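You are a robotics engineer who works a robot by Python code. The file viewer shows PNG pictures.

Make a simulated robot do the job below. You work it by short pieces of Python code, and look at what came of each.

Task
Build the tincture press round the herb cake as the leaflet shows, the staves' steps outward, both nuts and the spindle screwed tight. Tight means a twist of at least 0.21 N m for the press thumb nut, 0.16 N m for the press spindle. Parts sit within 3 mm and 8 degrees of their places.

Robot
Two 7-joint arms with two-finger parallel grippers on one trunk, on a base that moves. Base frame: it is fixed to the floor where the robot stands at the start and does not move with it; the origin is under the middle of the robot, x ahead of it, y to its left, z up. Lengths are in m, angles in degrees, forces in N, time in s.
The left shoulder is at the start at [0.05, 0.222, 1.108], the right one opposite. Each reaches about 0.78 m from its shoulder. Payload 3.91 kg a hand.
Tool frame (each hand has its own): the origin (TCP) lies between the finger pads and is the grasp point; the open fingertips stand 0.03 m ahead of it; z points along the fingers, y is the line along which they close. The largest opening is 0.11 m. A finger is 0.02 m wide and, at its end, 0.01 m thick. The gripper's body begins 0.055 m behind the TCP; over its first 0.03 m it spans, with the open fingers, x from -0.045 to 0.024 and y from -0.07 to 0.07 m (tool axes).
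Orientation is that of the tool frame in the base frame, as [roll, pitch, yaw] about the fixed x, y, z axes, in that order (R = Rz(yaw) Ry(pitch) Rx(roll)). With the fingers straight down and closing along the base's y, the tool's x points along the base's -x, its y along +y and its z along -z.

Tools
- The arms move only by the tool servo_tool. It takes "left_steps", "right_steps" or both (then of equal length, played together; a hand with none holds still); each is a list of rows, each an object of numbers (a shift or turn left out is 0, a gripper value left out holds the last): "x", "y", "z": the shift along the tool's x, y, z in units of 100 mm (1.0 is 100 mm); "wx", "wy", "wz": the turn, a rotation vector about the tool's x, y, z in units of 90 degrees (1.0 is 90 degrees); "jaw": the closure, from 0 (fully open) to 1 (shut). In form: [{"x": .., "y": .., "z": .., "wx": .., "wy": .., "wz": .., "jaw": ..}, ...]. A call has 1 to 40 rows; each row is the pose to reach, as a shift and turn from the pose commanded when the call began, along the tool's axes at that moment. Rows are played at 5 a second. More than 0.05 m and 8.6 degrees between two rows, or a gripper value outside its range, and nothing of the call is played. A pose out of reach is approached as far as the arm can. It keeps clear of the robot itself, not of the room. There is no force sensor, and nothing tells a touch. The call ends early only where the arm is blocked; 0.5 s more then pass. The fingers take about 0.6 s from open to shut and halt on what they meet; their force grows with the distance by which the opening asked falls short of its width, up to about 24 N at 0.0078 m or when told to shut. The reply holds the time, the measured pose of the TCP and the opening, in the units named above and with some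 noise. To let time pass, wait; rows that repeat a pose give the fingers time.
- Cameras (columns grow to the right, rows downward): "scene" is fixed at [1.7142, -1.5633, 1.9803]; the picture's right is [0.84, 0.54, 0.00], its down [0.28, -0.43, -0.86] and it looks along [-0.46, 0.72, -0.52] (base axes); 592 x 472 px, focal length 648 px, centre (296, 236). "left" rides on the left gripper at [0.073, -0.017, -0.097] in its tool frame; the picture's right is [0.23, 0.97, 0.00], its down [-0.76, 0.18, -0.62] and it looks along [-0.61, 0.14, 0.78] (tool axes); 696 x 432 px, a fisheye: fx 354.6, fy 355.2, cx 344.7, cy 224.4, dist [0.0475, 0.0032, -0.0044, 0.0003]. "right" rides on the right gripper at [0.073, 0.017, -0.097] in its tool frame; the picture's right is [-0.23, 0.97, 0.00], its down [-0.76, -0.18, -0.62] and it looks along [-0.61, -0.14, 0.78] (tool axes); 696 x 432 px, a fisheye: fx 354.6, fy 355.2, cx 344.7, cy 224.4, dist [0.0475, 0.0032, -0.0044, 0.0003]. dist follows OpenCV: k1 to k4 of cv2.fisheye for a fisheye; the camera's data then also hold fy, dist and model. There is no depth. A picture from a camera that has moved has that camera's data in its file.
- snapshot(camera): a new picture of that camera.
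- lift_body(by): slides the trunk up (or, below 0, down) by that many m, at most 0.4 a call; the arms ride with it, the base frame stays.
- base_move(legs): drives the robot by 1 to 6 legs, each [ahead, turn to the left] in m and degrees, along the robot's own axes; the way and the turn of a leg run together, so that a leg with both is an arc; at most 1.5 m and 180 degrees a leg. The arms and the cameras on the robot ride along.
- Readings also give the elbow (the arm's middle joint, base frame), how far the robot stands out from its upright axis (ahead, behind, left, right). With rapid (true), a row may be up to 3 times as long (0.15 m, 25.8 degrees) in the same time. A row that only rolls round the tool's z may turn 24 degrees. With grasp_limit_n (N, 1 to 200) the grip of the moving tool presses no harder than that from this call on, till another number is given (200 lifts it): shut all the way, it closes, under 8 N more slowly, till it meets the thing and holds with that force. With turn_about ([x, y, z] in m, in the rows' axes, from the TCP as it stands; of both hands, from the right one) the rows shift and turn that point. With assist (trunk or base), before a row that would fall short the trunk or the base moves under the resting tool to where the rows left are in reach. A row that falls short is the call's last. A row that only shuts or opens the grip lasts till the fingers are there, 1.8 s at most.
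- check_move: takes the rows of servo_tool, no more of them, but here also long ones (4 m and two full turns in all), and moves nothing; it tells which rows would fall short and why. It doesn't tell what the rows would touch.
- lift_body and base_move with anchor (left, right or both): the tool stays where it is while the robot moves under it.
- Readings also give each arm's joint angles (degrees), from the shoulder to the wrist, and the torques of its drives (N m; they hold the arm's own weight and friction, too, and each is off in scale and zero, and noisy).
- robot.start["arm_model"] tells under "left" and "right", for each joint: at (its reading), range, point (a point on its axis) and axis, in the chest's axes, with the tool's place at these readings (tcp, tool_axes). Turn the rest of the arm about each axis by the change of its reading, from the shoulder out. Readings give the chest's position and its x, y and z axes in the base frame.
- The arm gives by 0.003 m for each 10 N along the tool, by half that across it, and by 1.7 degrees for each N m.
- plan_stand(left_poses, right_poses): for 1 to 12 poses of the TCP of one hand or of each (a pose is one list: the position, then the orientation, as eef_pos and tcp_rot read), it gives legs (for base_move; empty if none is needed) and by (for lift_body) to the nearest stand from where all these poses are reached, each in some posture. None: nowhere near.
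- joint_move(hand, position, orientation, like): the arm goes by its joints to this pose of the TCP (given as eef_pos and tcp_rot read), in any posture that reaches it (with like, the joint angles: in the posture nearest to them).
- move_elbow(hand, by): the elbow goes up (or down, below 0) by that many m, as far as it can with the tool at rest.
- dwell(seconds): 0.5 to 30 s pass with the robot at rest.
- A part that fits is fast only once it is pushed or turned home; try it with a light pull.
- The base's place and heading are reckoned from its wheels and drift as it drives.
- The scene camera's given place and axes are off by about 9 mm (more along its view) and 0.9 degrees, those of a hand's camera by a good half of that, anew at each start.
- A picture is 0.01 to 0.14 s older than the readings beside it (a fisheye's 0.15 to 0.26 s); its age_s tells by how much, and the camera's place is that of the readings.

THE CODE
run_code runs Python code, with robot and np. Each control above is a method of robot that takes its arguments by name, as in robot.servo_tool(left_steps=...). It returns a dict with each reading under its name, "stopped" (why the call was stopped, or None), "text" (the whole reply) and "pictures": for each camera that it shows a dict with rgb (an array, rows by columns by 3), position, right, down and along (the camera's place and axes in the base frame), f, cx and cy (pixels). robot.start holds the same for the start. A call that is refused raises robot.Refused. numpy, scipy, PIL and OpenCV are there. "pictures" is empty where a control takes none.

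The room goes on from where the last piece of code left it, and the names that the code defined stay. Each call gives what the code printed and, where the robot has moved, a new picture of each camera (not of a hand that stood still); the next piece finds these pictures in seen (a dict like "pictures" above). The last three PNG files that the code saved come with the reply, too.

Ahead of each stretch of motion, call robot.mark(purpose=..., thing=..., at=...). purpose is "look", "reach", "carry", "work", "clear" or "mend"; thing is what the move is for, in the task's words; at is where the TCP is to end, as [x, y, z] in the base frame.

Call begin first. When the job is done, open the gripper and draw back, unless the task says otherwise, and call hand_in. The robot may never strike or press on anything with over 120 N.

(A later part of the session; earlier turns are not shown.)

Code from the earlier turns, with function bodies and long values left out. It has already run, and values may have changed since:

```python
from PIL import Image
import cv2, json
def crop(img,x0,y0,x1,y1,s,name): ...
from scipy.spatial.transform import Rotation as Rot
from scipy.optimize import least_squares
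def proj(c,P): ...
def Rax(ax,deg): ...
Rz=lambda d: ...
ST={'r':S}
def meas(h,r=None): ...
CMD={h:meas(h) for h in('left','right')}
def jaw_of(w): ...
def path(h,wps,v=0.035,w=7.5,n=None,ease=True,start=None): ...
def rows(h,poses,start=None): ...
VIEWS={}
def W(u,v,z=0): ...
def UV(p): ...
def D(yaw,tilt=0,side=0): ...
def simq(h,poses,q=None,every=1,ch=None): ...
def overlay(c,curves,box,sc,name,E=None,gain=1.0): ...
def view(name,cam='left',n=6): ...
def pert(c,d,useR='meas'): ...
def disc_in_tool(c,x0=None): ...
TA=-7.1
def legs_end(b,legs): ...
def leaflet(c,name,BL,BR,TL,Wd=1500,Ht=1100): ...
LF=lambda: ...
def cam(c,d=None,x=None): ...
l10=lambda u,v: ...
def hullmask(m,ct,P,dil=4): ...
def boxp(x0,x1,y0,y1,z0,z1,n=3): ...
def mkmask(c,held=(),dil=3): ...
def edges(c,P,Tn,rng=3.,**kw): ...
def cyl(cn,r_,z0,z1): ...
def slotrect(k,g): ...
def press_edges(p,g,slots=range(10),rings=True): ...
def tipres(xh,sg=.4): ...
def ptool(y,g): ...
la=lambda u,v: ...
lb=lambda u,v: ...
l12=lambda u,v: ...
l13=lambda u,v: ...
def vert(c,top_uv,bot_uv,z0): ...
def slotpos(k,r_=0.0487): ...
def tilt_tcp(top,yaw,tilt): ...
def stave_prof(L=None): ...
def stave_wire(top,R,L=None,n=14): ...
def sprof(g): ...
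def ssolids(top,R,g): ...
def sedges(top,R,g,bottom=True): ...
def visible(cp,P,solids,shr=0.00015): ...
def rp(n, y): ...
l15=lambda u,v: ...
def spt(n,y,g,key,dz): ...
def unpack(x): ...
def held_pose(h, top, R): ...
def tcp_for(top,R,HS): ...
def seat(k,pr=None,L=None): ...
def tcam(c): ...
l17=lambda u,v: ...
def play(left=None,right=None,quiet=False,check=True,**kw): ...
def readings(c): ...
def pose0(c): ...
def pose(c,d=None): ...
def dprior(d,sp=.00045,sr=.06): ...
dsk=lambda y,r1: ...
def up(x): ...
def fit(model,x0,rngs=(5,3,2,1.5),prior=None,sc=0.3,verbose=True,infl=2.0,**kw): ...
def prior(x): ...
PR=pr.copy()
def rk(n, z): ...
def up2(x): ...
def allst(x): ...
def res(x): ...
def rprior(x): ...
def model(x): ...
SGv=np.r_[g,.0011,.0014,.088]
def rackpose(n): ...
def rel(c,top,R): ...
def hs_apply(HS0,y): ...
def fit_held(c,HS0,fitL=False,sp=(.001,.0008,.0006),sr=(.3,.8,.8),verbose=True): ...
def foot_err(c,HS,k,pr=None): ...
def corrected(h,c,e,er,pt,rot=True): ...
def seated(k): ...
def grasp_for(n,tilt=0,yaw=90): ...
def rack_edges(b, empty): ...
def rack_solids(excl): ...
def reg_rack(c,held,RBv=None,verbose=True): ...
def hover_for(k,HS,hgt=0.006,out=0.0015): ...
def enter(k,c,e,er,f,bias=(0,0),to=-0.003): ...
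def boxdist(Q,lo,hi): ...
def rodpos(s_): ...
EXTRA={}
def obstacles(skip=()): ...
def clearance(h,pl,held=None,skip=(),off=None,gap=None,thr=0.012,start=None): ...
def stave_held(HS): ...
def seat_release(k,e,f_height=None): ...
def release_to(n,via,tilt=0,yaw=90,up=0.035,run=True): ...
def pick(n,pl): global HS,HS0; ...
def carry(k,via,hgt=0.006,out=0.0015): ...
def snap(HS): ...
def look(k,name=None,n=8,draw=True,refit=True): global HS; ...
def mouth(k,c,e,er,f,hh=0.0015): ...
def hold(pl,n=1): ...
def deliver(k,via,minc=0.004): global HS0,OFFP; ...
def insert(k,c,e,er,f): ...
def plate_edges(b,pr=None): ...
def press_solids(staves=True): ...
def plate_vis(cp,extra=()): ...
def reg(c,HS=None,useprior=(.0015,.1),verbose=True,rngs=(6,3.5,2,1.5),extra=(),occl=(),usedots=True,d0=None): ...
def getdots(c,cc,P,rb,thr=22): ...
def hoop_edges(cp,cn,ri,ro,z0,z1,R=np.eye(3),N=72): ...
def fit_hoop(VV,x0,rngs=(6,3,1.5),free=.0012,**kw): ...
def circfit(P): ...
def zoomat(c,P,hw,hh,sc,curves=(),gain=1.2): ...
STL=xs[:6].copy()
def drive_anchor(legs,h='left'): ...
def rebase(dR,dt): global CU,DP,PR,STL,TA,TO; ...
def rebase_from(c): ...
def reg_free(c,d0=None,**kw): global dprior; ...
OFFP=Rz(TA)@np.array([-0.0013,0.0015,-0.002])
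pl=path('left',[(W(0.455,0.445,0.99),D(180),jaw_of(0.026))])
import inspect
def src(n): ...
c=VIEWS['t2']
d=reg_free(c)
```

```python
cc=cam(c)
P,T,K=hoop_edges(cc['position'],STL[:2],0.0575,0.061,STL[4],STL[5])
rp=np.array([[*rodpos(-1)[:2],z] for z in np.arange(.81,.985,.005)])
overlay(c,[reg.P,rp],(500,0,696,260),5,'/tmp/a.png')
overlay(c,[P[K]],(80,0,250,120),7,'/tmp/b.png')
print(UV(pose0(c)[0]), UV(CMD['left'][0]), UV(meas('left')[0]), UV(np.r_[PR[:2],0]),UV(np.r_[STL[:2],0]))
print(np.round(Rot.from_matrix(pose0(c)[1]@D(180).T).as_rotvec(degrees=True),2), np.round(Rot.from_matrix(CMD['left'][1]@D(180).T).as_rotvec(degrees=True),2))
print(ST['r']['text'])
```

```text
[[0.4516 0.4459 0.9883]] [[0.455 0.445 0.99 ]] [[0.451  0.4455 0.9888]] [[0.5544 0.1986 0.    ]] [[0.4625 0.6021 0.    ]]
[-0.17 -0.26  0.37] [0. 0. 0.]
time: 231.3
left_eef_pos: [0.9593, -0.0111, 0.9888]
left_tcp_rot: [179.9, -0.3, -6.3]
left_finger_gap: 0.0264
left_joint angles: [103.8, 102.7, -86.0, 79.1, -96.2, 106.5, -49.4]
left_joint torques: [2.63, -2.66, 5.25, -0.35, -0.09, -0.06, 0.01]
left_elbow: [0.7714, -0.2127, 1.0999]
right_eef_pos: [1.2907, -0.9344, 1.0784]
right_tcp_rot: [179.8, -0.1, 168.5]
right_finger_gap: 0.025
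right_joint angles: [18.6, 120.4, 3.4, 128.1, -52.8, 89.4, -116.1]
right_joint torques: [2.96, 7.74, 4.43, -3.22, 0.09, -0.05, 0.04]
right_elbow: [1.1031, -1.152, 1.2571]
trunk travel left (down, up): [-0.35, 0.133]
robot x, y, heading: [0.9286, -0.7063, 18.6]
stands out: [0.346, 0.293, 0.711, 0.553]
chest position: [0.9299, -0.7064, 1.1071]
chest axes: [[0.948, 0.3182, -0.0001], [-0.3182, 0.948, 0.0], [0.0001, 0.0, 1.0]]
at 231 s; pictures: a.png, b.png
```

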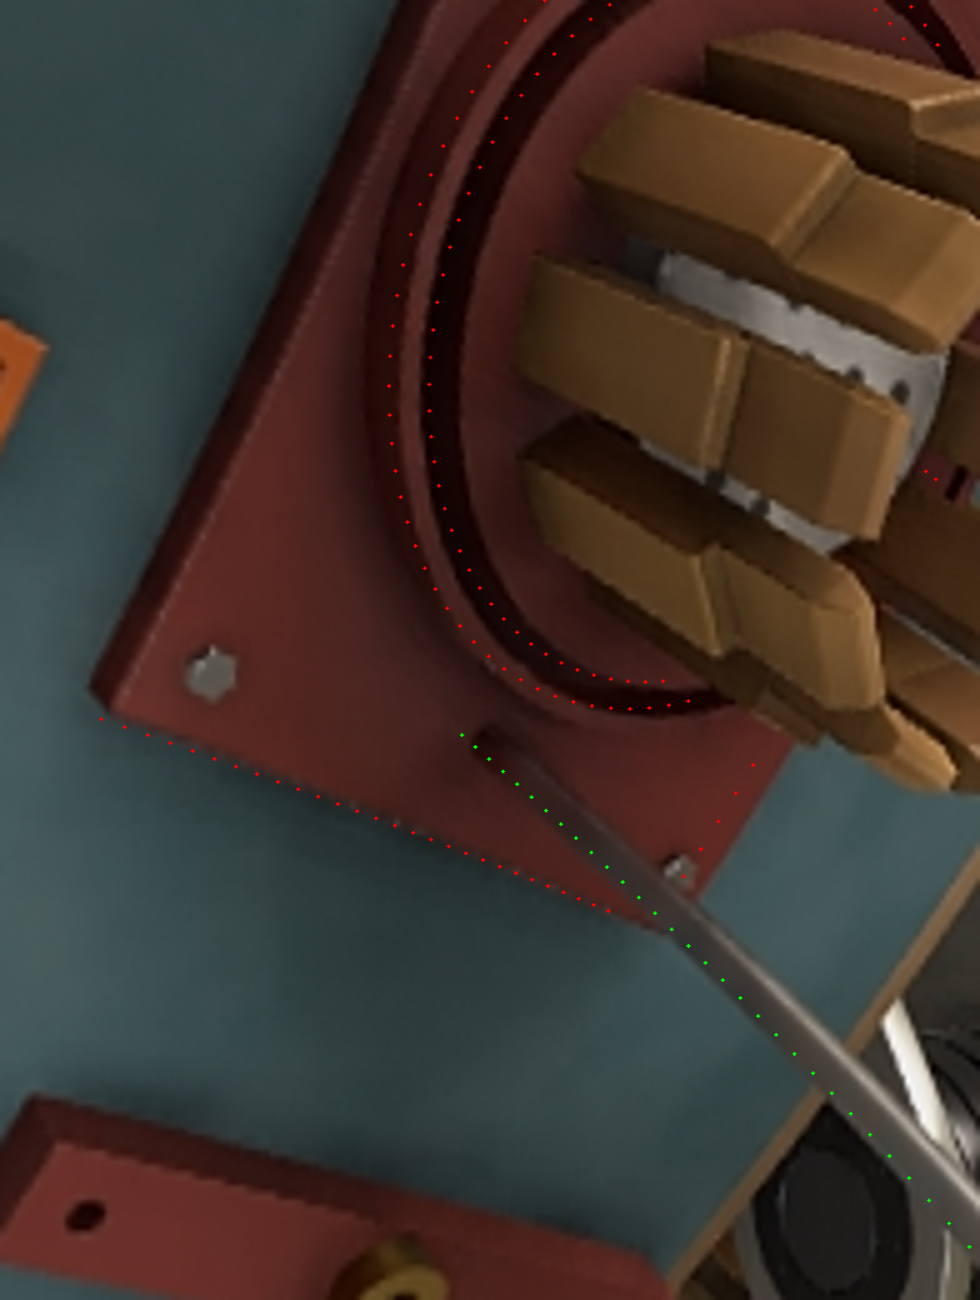

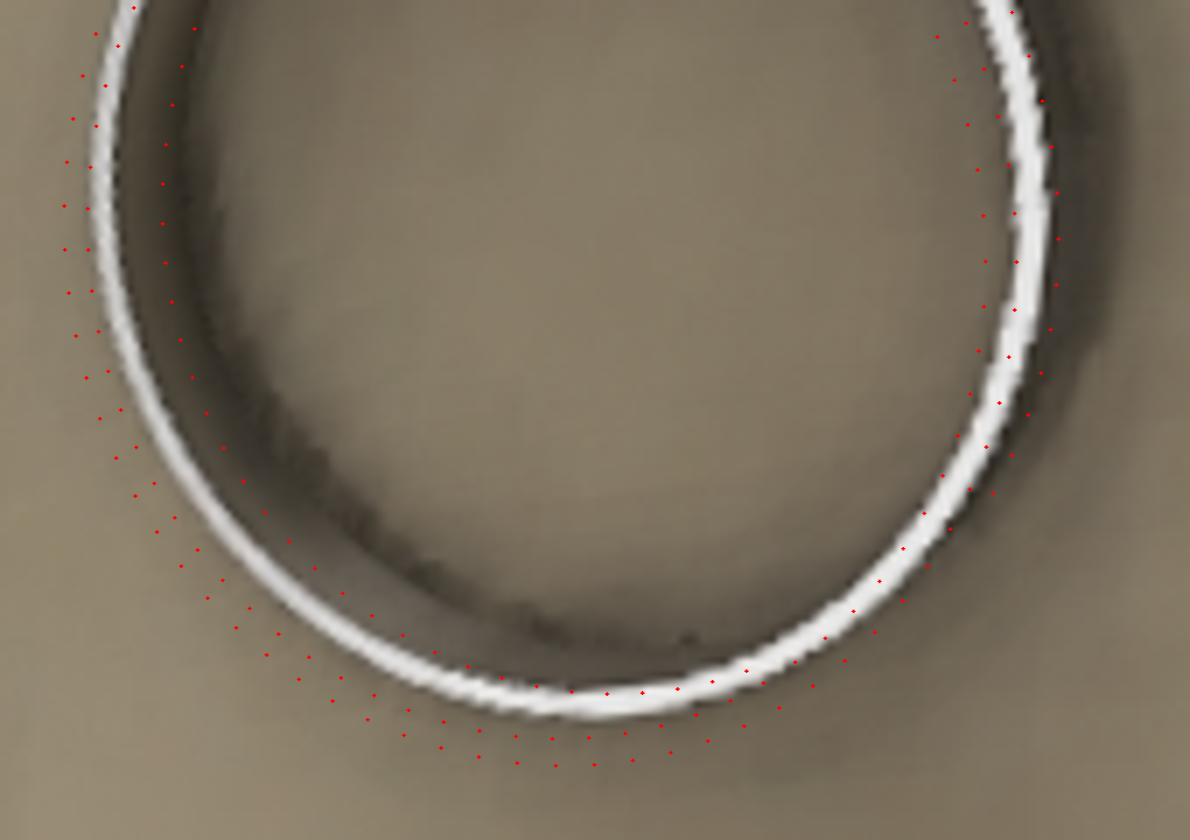

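```python
res=[]
for du in (-8,-5,-2,1):
    for dv in (-4,-1,2,5):
        d0=np.r_[Rz(TA)@np.array([du,dv,0])/1000,0,0,0]
        import io,contextlib
        with contextlib.redirect_stdout(io.StringIO()) as f: reg_free(c,d0)
        print(du,dv,f.getvalue().replace('\n',' | '))
```

```text
-8 -4 n 29 med res 0.6 inl 0.52 | reg d mm [-5.07 -4.34  0.15] [-0.01 -0.   -0.61] | 
-8 -1 n 36 med res 0.388 inl 0.61 | reg d mm [-5.83  2.11  0.26] [-0.   -0.01 -0.22] | 
-8 2 n 37 med res 0.421 inl 0.65 | reg d mm [-6.13  2.28  0.37] [-0.   -0.   -0.16] | 
-8 5 n 32 med res 0.686 inl 0.44 | reg d mm [-7.15  4.05  0.38] [-0.02  0.01 -0.97] | 
-5 -4 n 116 med res 0.09 inl 0.99 | reg d mm [-0.53 -0.09 -0.55] [0.06 0.01 0.03] | 
-5 -1 n 116 med res 0.09 inl 0.99 | reg d mm [-0.53 -0.09 -0.55] [0.06 0.01 0.03] | 
-5 2 n 116 med res 0.09 inl 0.99 | reg d mm [-0.53 -0.09 -0.55] [0.06 0.01 0.03] | 
-5 5 n 116 med res 0.09 inl 0.99 | reg d mm [-0.53 -0.09 -0.55] [0.06 0.01 0.03] | 
-2 -4 n 114 med res 0.088 inl 0.98 | reg d mm [-0.48 -0.04 -0.55] [0.06 0.01 0.02] | 
-2 -1 n 114 med res 0.088 inl 0.98 | reg d mm [-0.48 -0.04 -0.55] [0.06 0.01 0.02] | 
-2 2 n 114 med res 0.088 inl 0.98 | reg d mm [-0.48 -0.04 -0.55] [0.06 0.01 0.02] | 
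-2 5 n 114 med res 0.088 inl 0.98 | reg d mm [-0.48 -0.04 -0.55] [0.06 0.01 0.02] | 
1 -4 n 114 med res 0.088 inl 0.98 | reg d mm [-0.42 -0.02 -0.54] [0.06 0.01 0.01] | 
1 -1 n 114 med res 0.088 inl 0.98 | reg d mm [-0.42 -0.02 -0.54] [0.06 0.01 0.01] | 
1 2 n 115 med res 0.089 inl 0.98 | reg d mm [-0.45 -0.04 -0.54] [0.06 0.01 0.02] | 
1 5 n 115 med res 0.089 inl 0.98 | reg d mm [-0.45 -0.04 -0.54] [0.06 0.01 0.02] |
at 231 s; pictures: none, as the robot has not moved
```

```python
reg_free(c); cc=cam(c)
P,T,K=hoop_edges(cc['position'],STL[:2],0.0575,0.061,STL[4],STL[5])
overlay(cc,[reg.P,rp],(500,0,696,260),4,'/tmp/a.png')
overlay(cc,[P[K]],(80,0,250,120),7,'/tmp/b.png')
```

```text
n 115 med res 0.089 inl 0.98
reg d mm [-0.45 -0.04 -0.54] [0.06 0.01 0.02]
at 231 s; pictures: a.png, b.png
```

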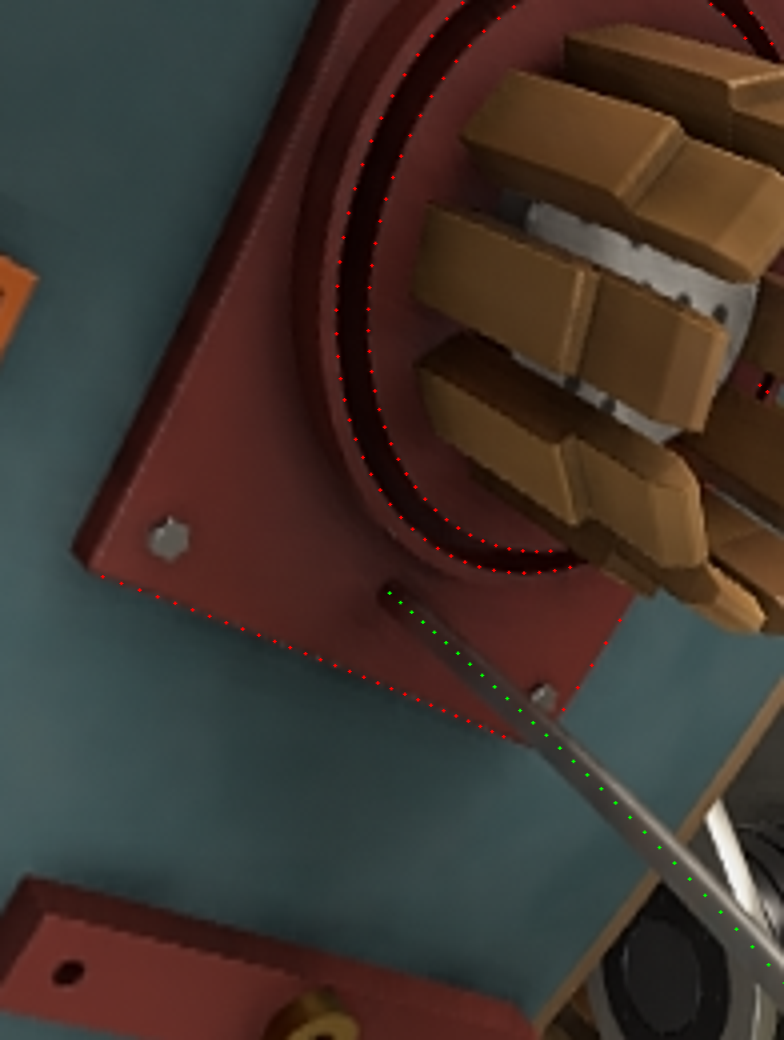

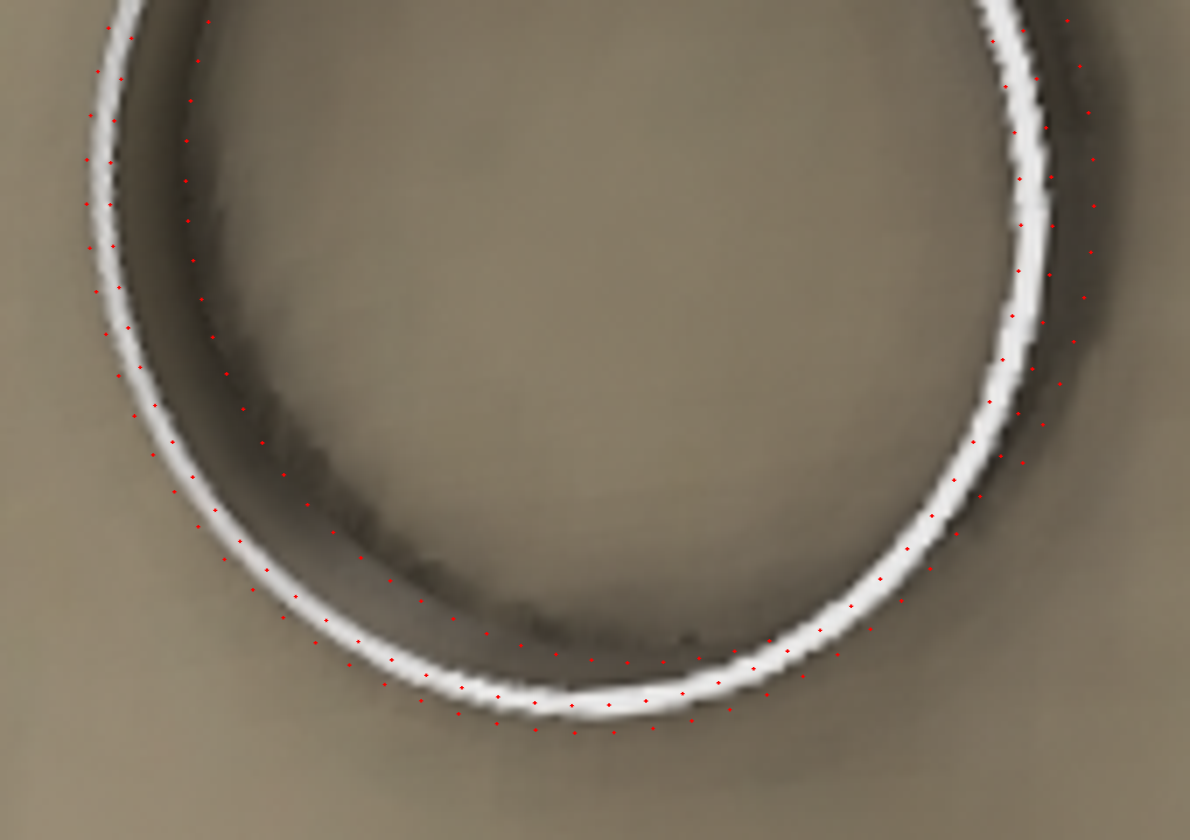

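```python
print(SGv)
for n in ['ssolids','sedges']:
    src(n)
print(list(VIEWS.keys()))
ct=tcam(c); g=ST['r']['left_finger_gap']
# back-project the right finger's inner face on plane y=+g/2 (tool frame)
xs=np.arange(-0.02,0.02,0.0001); zs=np.arange(-0.05,0.04,0.0001)
X,Z=np.meshgrid(xs,zs); Pp=np.stack([X.ravel(),np.full(X.size,g/2),Z.ravel()],1)
uv=proj(ct,Pp).astype(np.float32)
im=cv2.remap(c['f32'],uv[:,0].reshape(X.shape),uv[:,1].reshape(X.shape),cv2.INTER_CUBIC)
im=np.clip(im*1.6,0,255).astype(np.uint8).copy()
for x in (-.01,0,.01): cv2.line(im,(int((x+.02)/.0001),0),(int((x+.02)/.0001),899),(255,0,0),1)
for z in (0,.01,.02,.03): cv2.line(im,(0,int((z+.05)/.0001)),(399,int((z+.05)/.0001)),(0,255,0),1)
Image.fromarray(im).save('/tmp/a.png')
overlay(cc,[],(590,0,696,170),8,'/tmp/b.png',gain=1.4)
```

```text
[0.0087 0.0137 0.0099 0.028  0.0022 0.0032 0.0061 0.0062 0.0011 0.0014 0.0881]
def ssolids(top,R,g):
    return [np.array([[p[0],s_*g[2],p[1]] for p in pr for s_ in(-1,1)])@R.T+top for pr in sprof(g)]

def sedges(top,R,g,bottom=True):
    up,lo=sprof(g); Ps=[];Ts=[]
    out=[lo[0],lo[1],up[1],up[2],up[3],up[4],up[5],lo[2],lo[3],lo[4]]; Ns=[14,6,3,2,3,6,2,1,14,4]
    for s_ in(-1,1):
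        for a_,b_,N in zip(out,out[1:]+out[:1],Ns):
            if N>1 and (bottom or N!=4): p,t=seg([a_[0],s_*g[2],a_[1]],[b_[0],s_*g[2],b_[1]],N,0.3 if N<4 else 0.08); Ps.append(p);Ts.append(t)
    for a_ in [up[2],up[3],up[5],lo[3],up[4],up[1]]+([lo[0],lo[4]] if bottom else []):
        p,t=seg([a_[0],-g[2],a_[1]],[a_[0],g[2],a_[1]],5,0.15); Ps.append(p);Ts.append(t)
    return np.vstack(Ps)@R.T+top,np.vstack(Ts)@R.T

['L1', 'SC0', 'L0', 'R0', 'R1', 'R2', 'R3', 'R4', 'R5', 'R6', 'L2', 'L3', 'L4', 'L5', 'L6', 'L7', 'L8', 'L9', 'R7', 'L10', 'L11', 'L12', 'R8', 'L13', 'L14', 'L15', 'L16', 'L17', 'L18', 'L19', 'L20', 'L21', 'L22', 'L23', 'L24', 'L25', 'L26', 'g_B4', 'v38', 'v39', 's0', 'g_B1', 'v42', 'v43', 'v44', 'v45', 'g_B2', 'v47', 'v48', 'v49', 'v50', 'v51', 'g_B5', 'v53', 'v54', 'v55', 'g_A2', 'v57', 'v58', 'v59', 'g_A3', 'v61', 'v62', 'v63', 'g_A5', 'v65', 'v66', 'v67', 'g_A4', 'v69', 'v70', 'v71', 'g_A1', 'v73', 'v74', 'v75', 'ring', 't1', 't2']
at 231 s; pictures: a.png, b.png
```

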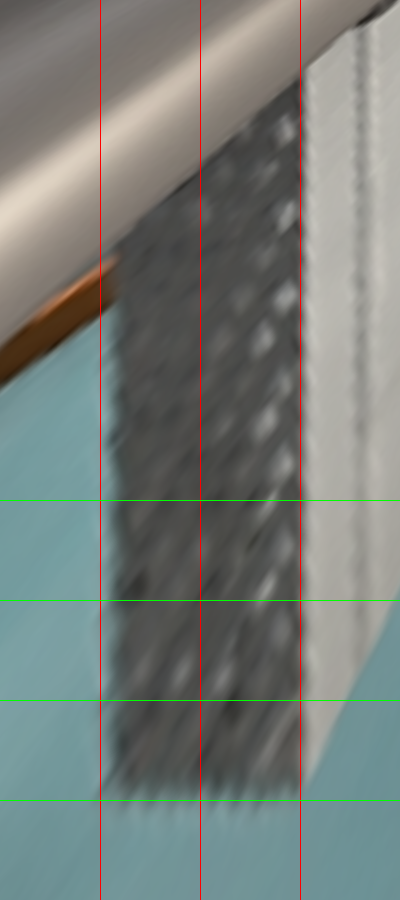

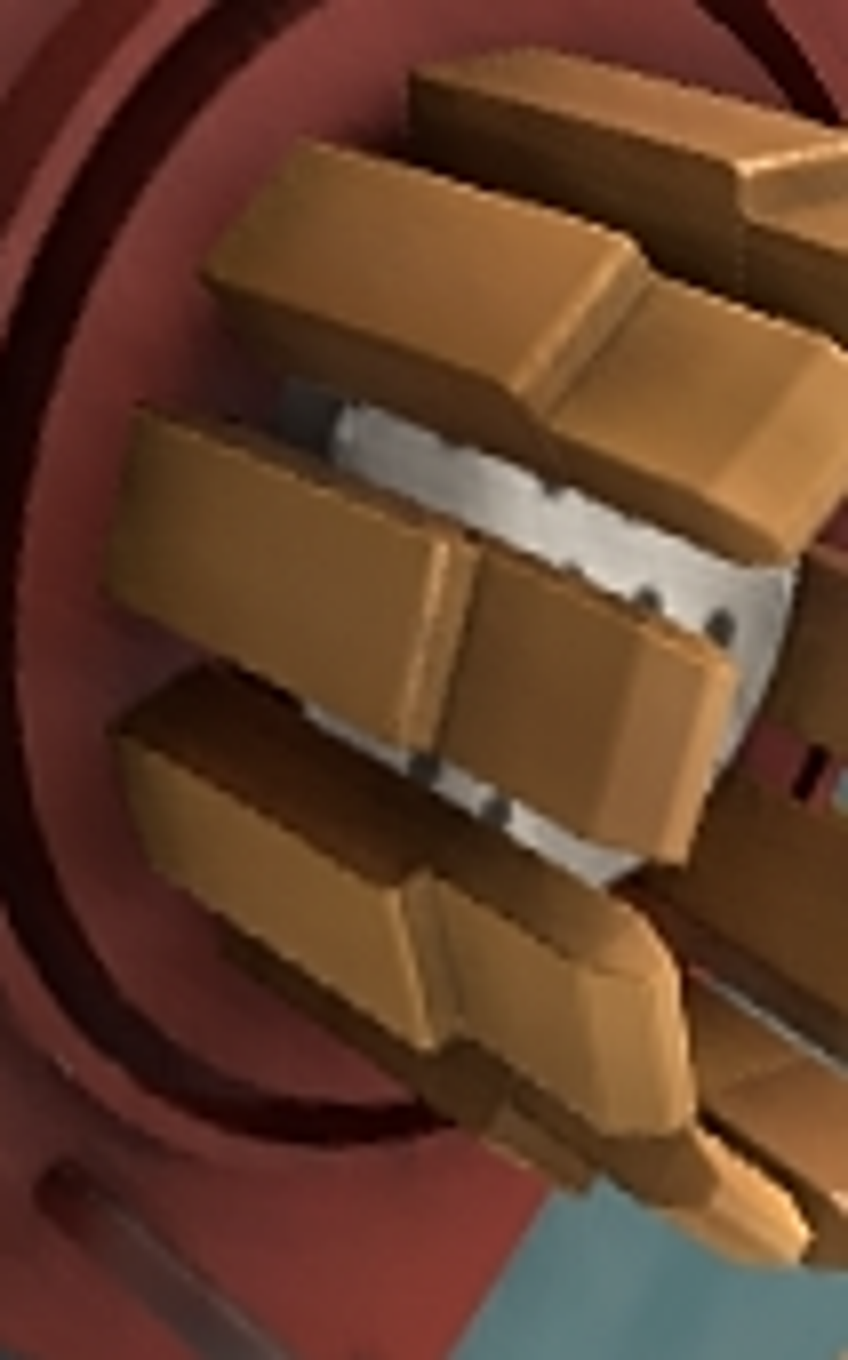

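```python
CMD['left']=(pose(c)[0]-OFFP,D(180)@Rz(0))
CMD['left']=(CMD['left'][0],Rz(0.3)@D(180))
mkmask(c)
def m_(x):
    P,T,K=hoop_edges(cc['position'],x[:2],x[2],x[3],x[4],x[4]+x[5],N=120); K=K&(np.arange(len(K))<240)
    return [(cam(c),P[K],T[K])]
x=fit(m_,[*STL[:2],0.0577,0.0605,0.798,0.016],rngs=(3,1.5,1.2),prior=lambda x:[(x[4]-.798)/.0005,(x[5]-.016)/.0005]); print(UV(np.r_[x[:2],0]),x[2:],fit.sd)
overlay(cam(c),[m_(x)[0][1]],(80,0,250,120),7,'/tmp/b.png')
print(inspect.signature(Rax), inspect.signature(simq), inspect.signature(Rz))
UX=Rz(TA)@[1,0,0]; UY=Rz(TA)@[0,1,0]; UZ=np.array([0,0,1.])
hc=np.r_[x[:2],0]
for th in (3,4,5,6,8):
    R=Rot.from_rotvec(UX*np.radians(th)).as_matrix()@D(180)
    wall=hc-UY*0.059+[0,0,0.808]; p=wall-R[:,2]*0.024-OFFP
    pl=path('left',[(p+[0,0,0.05]-UY*0.005,R,None),(p,R,None,0.6)])
    t=robot.check_move(left_steps=rows('left',pl))['text']; print(th,len(pl),t[:300])
```

```text
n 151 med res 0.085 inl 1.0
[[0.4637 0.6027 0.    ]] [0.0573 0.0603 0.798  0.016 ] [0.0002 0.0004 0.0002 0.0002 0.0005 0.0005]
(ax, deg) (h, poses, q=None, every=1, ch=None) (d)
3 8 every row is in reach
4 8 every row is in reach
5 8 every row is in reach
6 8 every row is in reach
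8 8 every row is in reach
at 231 s; pictures: scene, b.png
```

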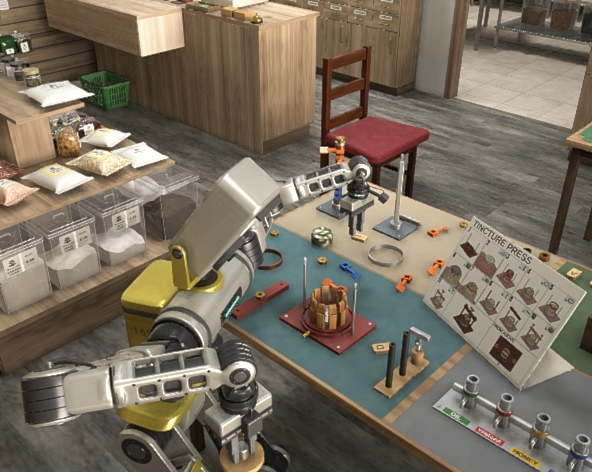

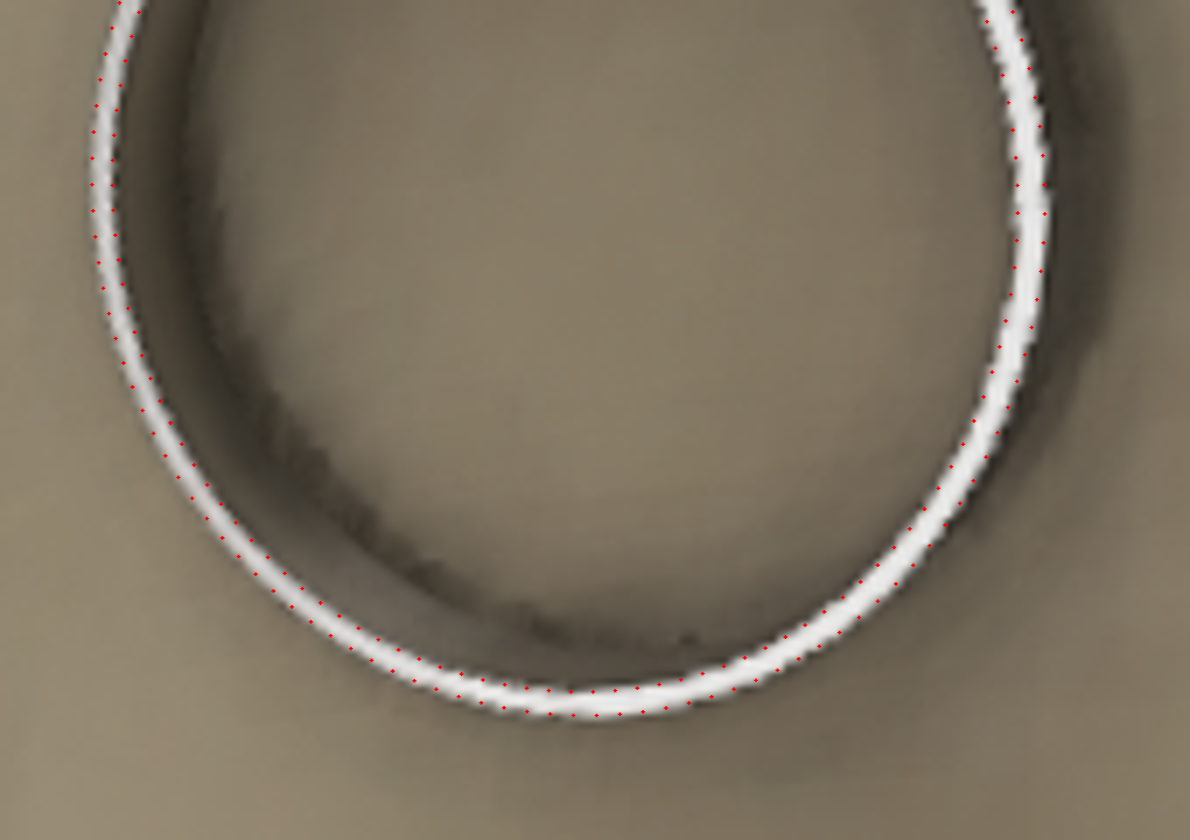

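```python
HST=dict(c=hc.copy(),ri=0.0574,ro=0.0602,h=0.016)
th=4; Rg=Rot.from_rotvec(UX*np.radians(th)).as_matrix()@D(180)
wall=hc-UY*0.0588+[0,0,0.808]; pg=wall-Rg[:,2]*0.0235-OFFP
pl=path('left',[(pg+[0,0,0.05]-UY*0.006,Rg,None),(pg,Rg,None,0.55)])
PC=np.r_[PR[:2],0]
def radial(al): return Rz(TA+al)@np.array([1.,0,0])
pre=PC+radial(306)*0.0588+[0,0,0.953]
pl2=path('left',[(pg+[0,0,0.04]-UY*0.008,Rg,1,0.7),(W(0.53,0.40,0.955),D(195),1),(W(0.585,0.24,0.975),D(212),1),(pre,D(216),1,0.7)],start=(pg,Rg))
simq('left',pl+pl2,every=2)
print(robot.check_move(left_steps=rows('left',pl+pl2))['text'])
def heldhoop(Q,cy=-0.0588,z0=0.0175,z1=0.0335,ri=0.0574,ro=0.0602):
    r=np.hypot(Q[:,0],Q[:,1]-cy); dr=np.maximum(np.maximum(ri-r,r-ro),0); dz=np.maximum(np.maximum(z0-Q[:,2],Q[:,2]-z1),0); return np.hypot(dr,dz).min()
clearance('left',pl2,held=heldhoop,start=(pg,Rg),thr=0.04); print(EXTRA.keys())
```

```text
0 [103. 101. -88.  75. -96. 103. -51.] err 0.0 0.0 elbow uv [0.3  0.23 1.1 ]
2 [ 98.  93. -95.  59. -93.  90. -59.] err 0.0 0.0 elbow uv [0.33 0.25 1.11]
4 [  92.   88. -101.   49.  -86.   80.  -63.] err 0.0 0.0 elbow uv [0.36 0.26 1.1 ]
6 [  86.   84. -104.   45.  -79.   73.  -66.] err 0.0 0.0 elbow uv [0.37 0.26 1.1 ]
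8 [  83.   83. -105.   43.  -75.   71.  -67.] err 0.0 0.0 elbow uv [0.38 0.26 1.09]
10 [  89.   87. -101.   49.  -84.   77.  -63.] err 0.0 0.0 elbow uv [0.36 0.26 1.1 ]
12 [ 94.  93. -95.  64. -91.  87. -49.] err 0.0 0.0 elbow uv [0.33 0.25 1.11]
14 [ 97.  98. -91.  83. -92.  95. -28.] err 0.0 0.0 elbow uv [0.31 0.23 1.1 ]
16 [ 98. 100. -89.  99. -90. 100.  -9.] err 0.0 0.0 elbow uv [0.3  0.23 1.1 ]
18 [ 99. 100. -87. 113. -87. 101.  12.] err 0.0 0.0 elbow uv [0.3  0.23 1.1 ]
20 [100.  99. -86. 125. -84. 102.  33.] err 0.0 0.0 elbow uv [0.3  0.23 1.1 ]
22 [100.  97. -87. 134. -82. 100.  46.] err 0.0 0.0 elbow uv [0.31 0.24 1.11]
24 [ 99.  96. -88. 141. -82.  97.  56.] err 0.0 0.0 elbow uv [0.32 0.24 1.11]
25 [ 99.  96. -89. 142. -82.  97.  58.] err 1.2 0.3 elbow uv [0.32 0.24 1.11]
every row is in reach
rows 17 clearance: {'rod-1': (25.8, 'held', 16), 'rod1': (27.8, 'held', 15), 'st5': (20.4, 'held', 16), 'st0': (19.3, 'held', 16), 'st4': (20.9, 'held', 16), 'st3': (20.8, 'held', 16), 'st2': (20.3, 'held', 16), 'st1': (19.7, 'held', 16), 'st9': (19.1, 'held', 16), 'st8': (19.1, 'held', 16), 'st6': (19.9, 'held', 16), 'st7': (19.4, 'held', 16)}
dict_keys([])
at 231 s; pictures: scene
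```

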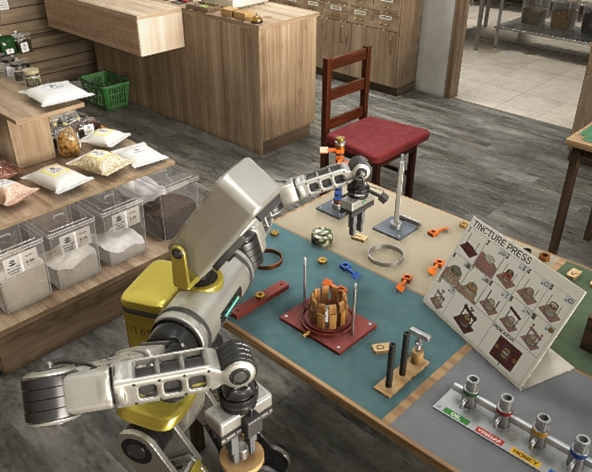

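```python
print([ (j['range']) for j in robot.start['arm_model']['left']['joints']] if 'joints' in robot.start['arm_model']['left'] else robot.start['arm_model']['left'])
robot.mark(purpose='reach',thing='steel hoop',at=[float(v) for v in pg])
play(left=hold(pl,1)); c=view('h0'); 
cc=cam(c); P,T,K=hoop_edges(cc['position'],hc[:2],0.0573,0.0603,0.798,0.814,N=120)
overlay(cc,[P[K]],(0,0,696,432),2,'/tmp/a.png')
```

```text
{'at': [132.29, 3.13, -91.48, 60.18, -52.23, 110.38, -116.38], 'range': [[-66.0, 170.0], [-23.0, 147.0], [-147.0, 147.0], [2.0, 144.0], [-164.0, 164.0], [-115.0, 115.0], [-172.0, 172.0]], 'point': [[0.05, 0.1578, 0.0], [0.05, 0.2222, 0.0], [0.1159, 0.2271, 0.06], [0.271, 0.2185, 0.2003], [0.3217, 0.1521, 0.244], [0.4034, -0.0122, 0.3124], [0.4035, -0.0122, 0.2574]], 'axis': [[0.0, -1.0, 0.0], [-0.6729, 0.0, 0.7397], [-0.7386, -0.0546, -0.6719], [0.6716, 0.0258, -0.7404], [-0.4174, 0.8389, -0.3494], [0.8952, 0.4456, 0.0004], [-0.0009, 0.0009, 1.0]], 'slides': [False, False, False, False, False, False, False], 'tcp': [0.4036, -0.0124, 0.1224], 'tool_axes': [[-1.0, -0.0015, -0.0009], [-0.0015, 1.0, -0.0009], [0.0009, -0.0009, -1.0]]}
t 233.4 stopped None base [0.9286, -0.7063, 18.6] chest [0.9299, -0.7065, 1.1071]
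  left [0.9835, 0.0829, 0.8321] [-176.2, -0.2, -6.3] gap 0.0264 q [80.7, 82.5, -103.6, 41.5, -74.6, 70.6, -67.7] tau [5.98, 2.58, 3.49, -2.11, -0.14, -0.09, 0.03] elb [0.8721, -0.1841, 1.0912]
  err mm (table axes) left [-0.8  0.9 -1.3] deg [-0.2  -0.2   0.32]
at 233 s; pictures: scene, left, a.png
```

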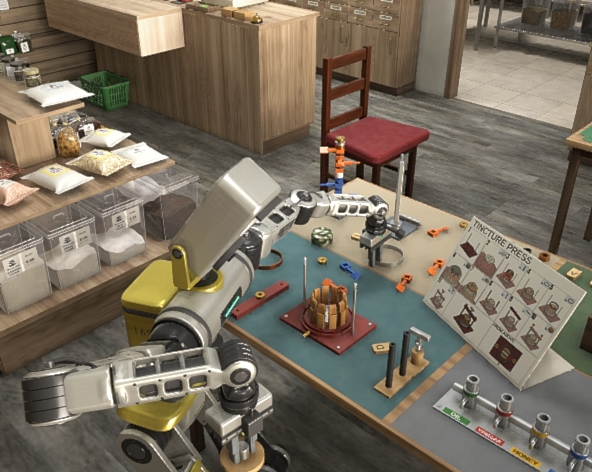

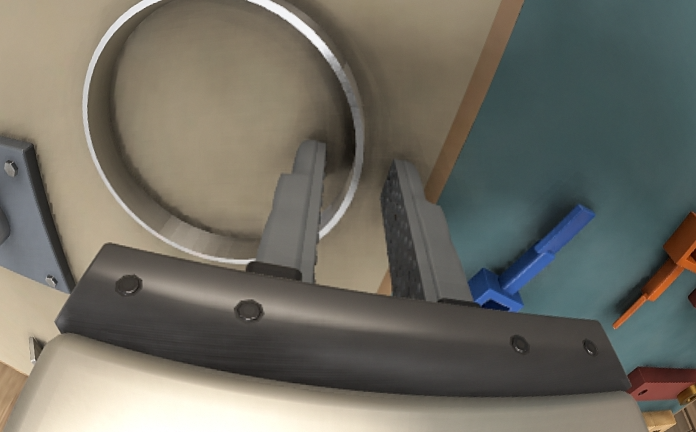

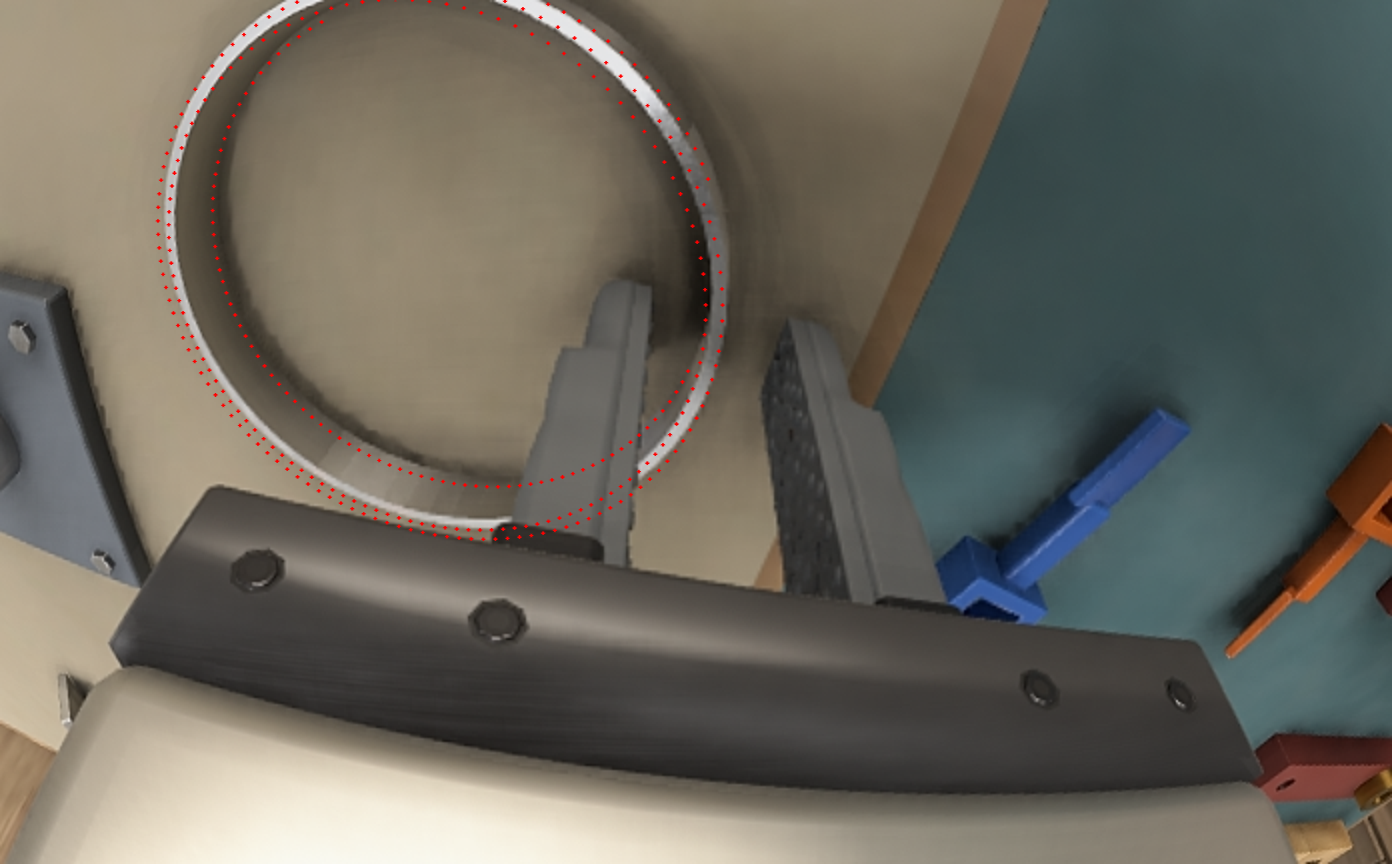

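```python
def hoop_tool(c,x0,H,rngs=(6,3,1.5),freeR=False,bottom=True,prior=None,extra=(),keep=None,verbose=True):
    """x: top-centre xyz in tool frame, rx, ry (deg) [, wall] """
    ct=tcam(c); ct['mask']=c['mask'] if 'mask' in c and not extra else (mkmask(c,extra),c['mask'])[1]
    def pts(x):
        R=Rot.from_rotvec(np.radians([x[3],x[4],0])).as_matrix()@np.diag([1,-1,-1.])
        rm=(H['ri']+H['ro'])/2; w=x[5]/2
        P,T,_=hoop_edges(ct['position'],x[:3],rm-w,rm+w,-H['h'],0,R=R,N=120); return P,T,_
    x0=np.r_[x0[:5],H['ro']-H['ri']]; K=pts(x0)[2]
    if not bottom: K=K&(np.arange(len(K))<240)
    if keep is not None: K=K&keep(pts(x0)[0])
    def m(x): P,T,_=pts(x); return [(ct,P[K],T[K])]
    x=fit(m,x0,rngs=rngs,prior=lambda x:[(x[5]-x0[5])/.0004]+(prior(x) if prior else []),verbose=verbose)
    hoop_tool.P=m(x)[0][1]; hoop_tool.ct=ct
    if verbose: print('hoop top centre mm',np.round(x[:3]*1000,2),'tilt',np.round(x[3:5],2),'wall',np.round(x[5]*1000,2),'sd',np.round(fit.sd*[1e3,1e3,1e3,1,1,1e3],2))
    return x
p,R=pose(c); x0=np.r_[(hc+[0,0,.814]-p)@R,0,0]; up=-(R.T@UZ); x0[3]=np.degrees(-up[1]); x0[4]=np.degrees(up[0]); print(x0)
mkmask(c)
x=hoop_tool(c,x0,HST,bottom=False)
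overlay(hoop_tool.ct,[hoop_tool.P],(60,0,420,290),4,'/tmp/a.png')
```

```text
[-0.0008 -0.0598  0.0212 -3.7547 -0.1982]
n 131 med res 0.201 inl 0.83
hoop top centre mm [ -0.71 -60.55  22.84] tilt [-5.5   1.33] wall 2.81 sd [0.11 0.1  0.19 0.21 0.15 0.08]
at 233 s; pictures: a.png
```

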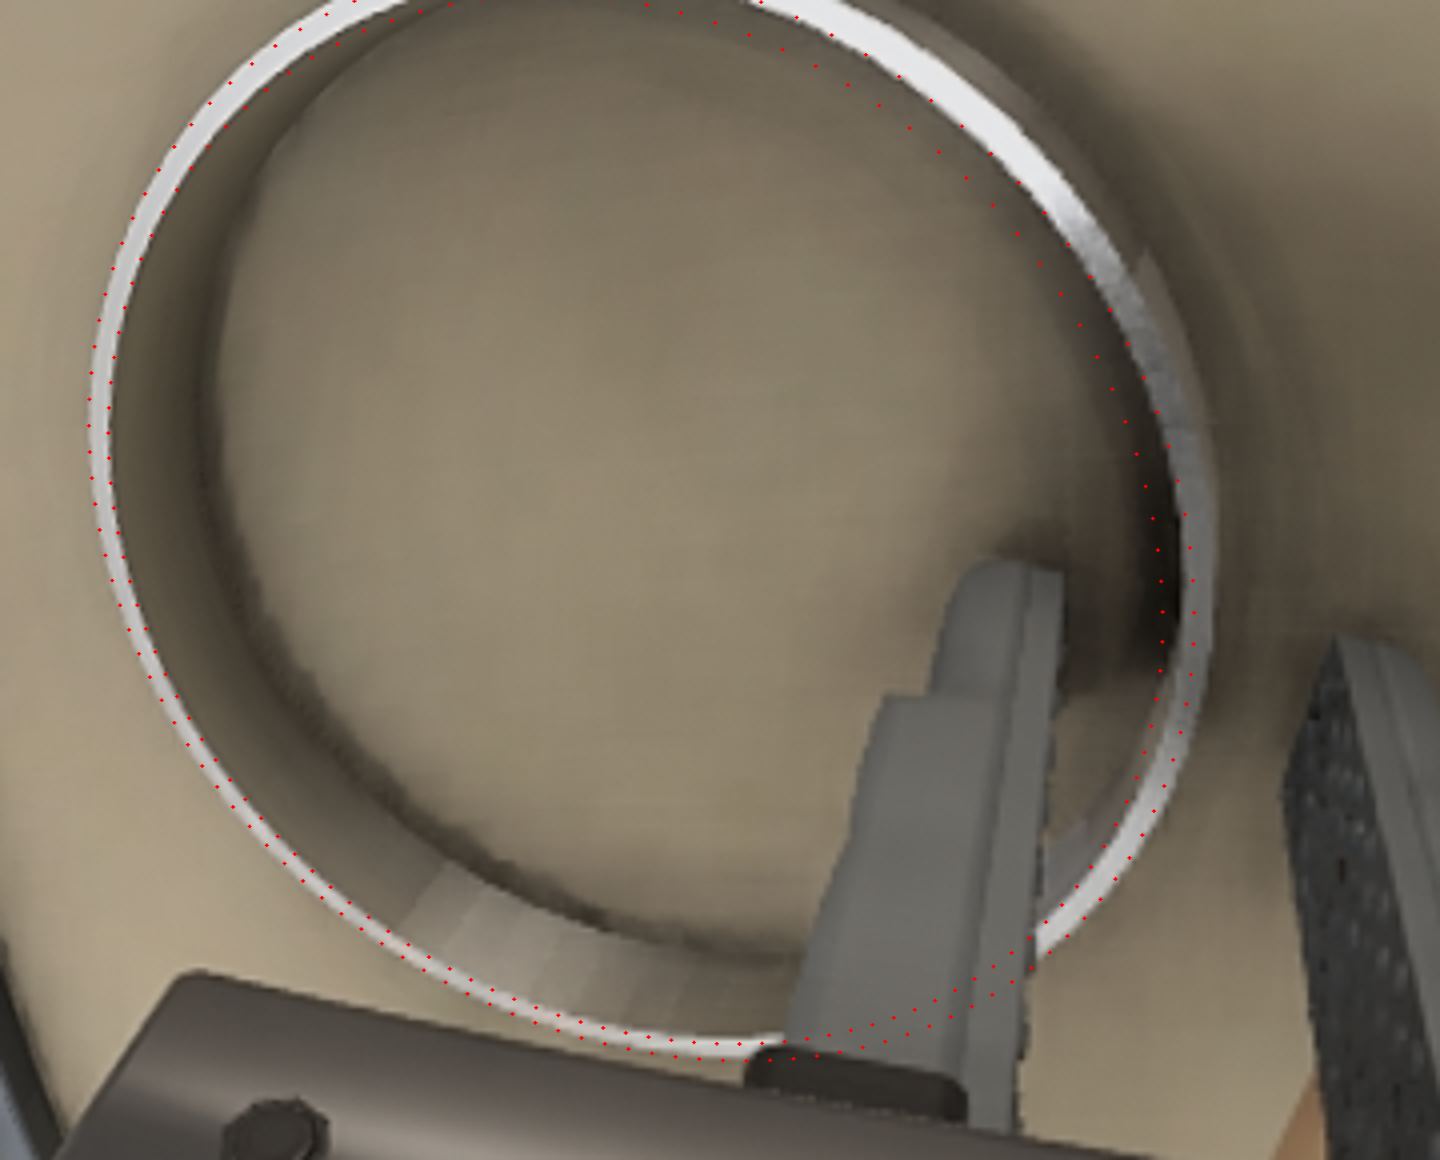

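```python
from scipy.ndimage import map_coordinates, gaussian_filter
def band_fit(c,x0,H,rngs=(10,4,2),chan=None,prior=None,keep=None,verbose=True,N=120,thr=12,freeR=False,sgn=1):
    ct=tcam(c); g=c['f32'].mean(2) if chan is None else c['f32']@np.array(chan,float); g=gaussian_filter(g*sgn,0.6); mask=c['mask']
    a=np.arange(N)*2*np.pi/N; U=np.stack([np.cos(a),np.sin(a),0*a],1); Tn=np.stack([-np.sin(a),np.cos(a),0*a],1)
    def ring(x,dr):
        R=Rot.from_rotvec(np.radians([x[3],x[4],0])).as_matrix(); return (U*(x[5]+dr))@R.T+x[:3],Tn@R.T
    rm=(H['ri']+H['ro'])/2; w=(H['ro']-H['ri'])/2; x=np.r_[x0[:5],rm]
    for rng in rngs:
        P,T=ring(x,0); uv=proj(ct,P); t=proj(ct,P+T*1e-4)-uv; t/=np.linalg.norm(t,axis=1)[:,None]; n=np.c_[t[:,1],-t[:,0]]
        hw=np.abs(((proj(ct,ring(x,w)[0])-proj(ct,ring(x,-w)[0]))*n).sum(1))/2
        s=np.arange(-rng,rng+.01,.1); obs=np.zeros((N,2)); ok=np.zeros(N,bool)
        def S(i,d): q=uv[i]+np.outer(d,n[i]); return np.mean([map_coordinates(g,[q[:,1]+k*t[i,1],q[:,0]+k*t[i,0]],order=1,mode='nearest') for k in(-1,0,1)],0)
        for i in range(N):
            q=uv[i]+np.outer([-hw[i]-3,0,hw[i]+3],n[i])
            if (q<1).any() or (q[:,0]>694).any() or (q[:,1]>430).any() or mask[q[:,1].astype(int),q[:,0].astype(int)].any(): continue
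            e1=S(i,s-hw[i]+.8)-S(i,s-hw[i]-.8); e2=S(i,s+hw[i]-.8)-S(i,s+hw[i]+.8); sc=np.sqrt(np.maximum(e1,0)*np.maximum(e2,0)); j=sc.argmax()
            if sc[j]>thr and 0<j<len(s)-1: ok[i]=True; obs[i]=uv[i]+s[j]*n[i]
        if keep is not None: ok&=keep(P)
        k=0.3*max(1,rng/2)
        def f(x):
            e=((proj(ct,ring(x,0)[0])-obs)*n).sum(1)[ok]/k; e=np.sign(e)*np.sqrt(np.log1p(e*e))/1.5
            return np.r_[e,(x[5]-rm)/(0.001 if freeR else 1e-6),prior(x) if prior else []]
        so=least_squares(f,x,x_scale=[1e-3,1e-3,1e-3,1,1,1e-3]); x=so.x
    e=((proj(ct,ring(x,0)[0])-obs)*n).sum(1)[ok]; sd=np.sqrt(np.diag(np.linalg.pinv(so.jac.T@so.jac)))
    band_fit.P=np.vstack([ring(x,w)[0],ring(x,-w)[0]]); band_fit.ok=ring(x,0)[0][ok]; band_fit.ct=ct
    if verbose: print('n',ok.sum(),'med',np.median(np.abs(e)).round(2),'top centre mm',np.round(x[:3]*1000,2),'tilt',np.round(x[3:5],2),'R',np.round(x[5]*1000,2),'sd',np.round(sd*[1e3,1e3,1e3,1,1,1e3],2))
    return x
x=band_fit(c,x0,HST)
overlay(band_fit.ct,[band_fit.P,band_fit.ok],(60,0,420,290),4,'/tmp/a.png'); print(x0)
```

```text
n 74 med 0.09 top centre mm [  1.34 -59.45  23.3 ] tilt [-3.64 -0.2 ] R 58.8 sd [0.07 0.05 0.12 0.16 0.12 0.  ]
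[-0.0008 -0.0598  0.0212 -3.7547 -0.1982]
at 233 s; pictures: a.png
```

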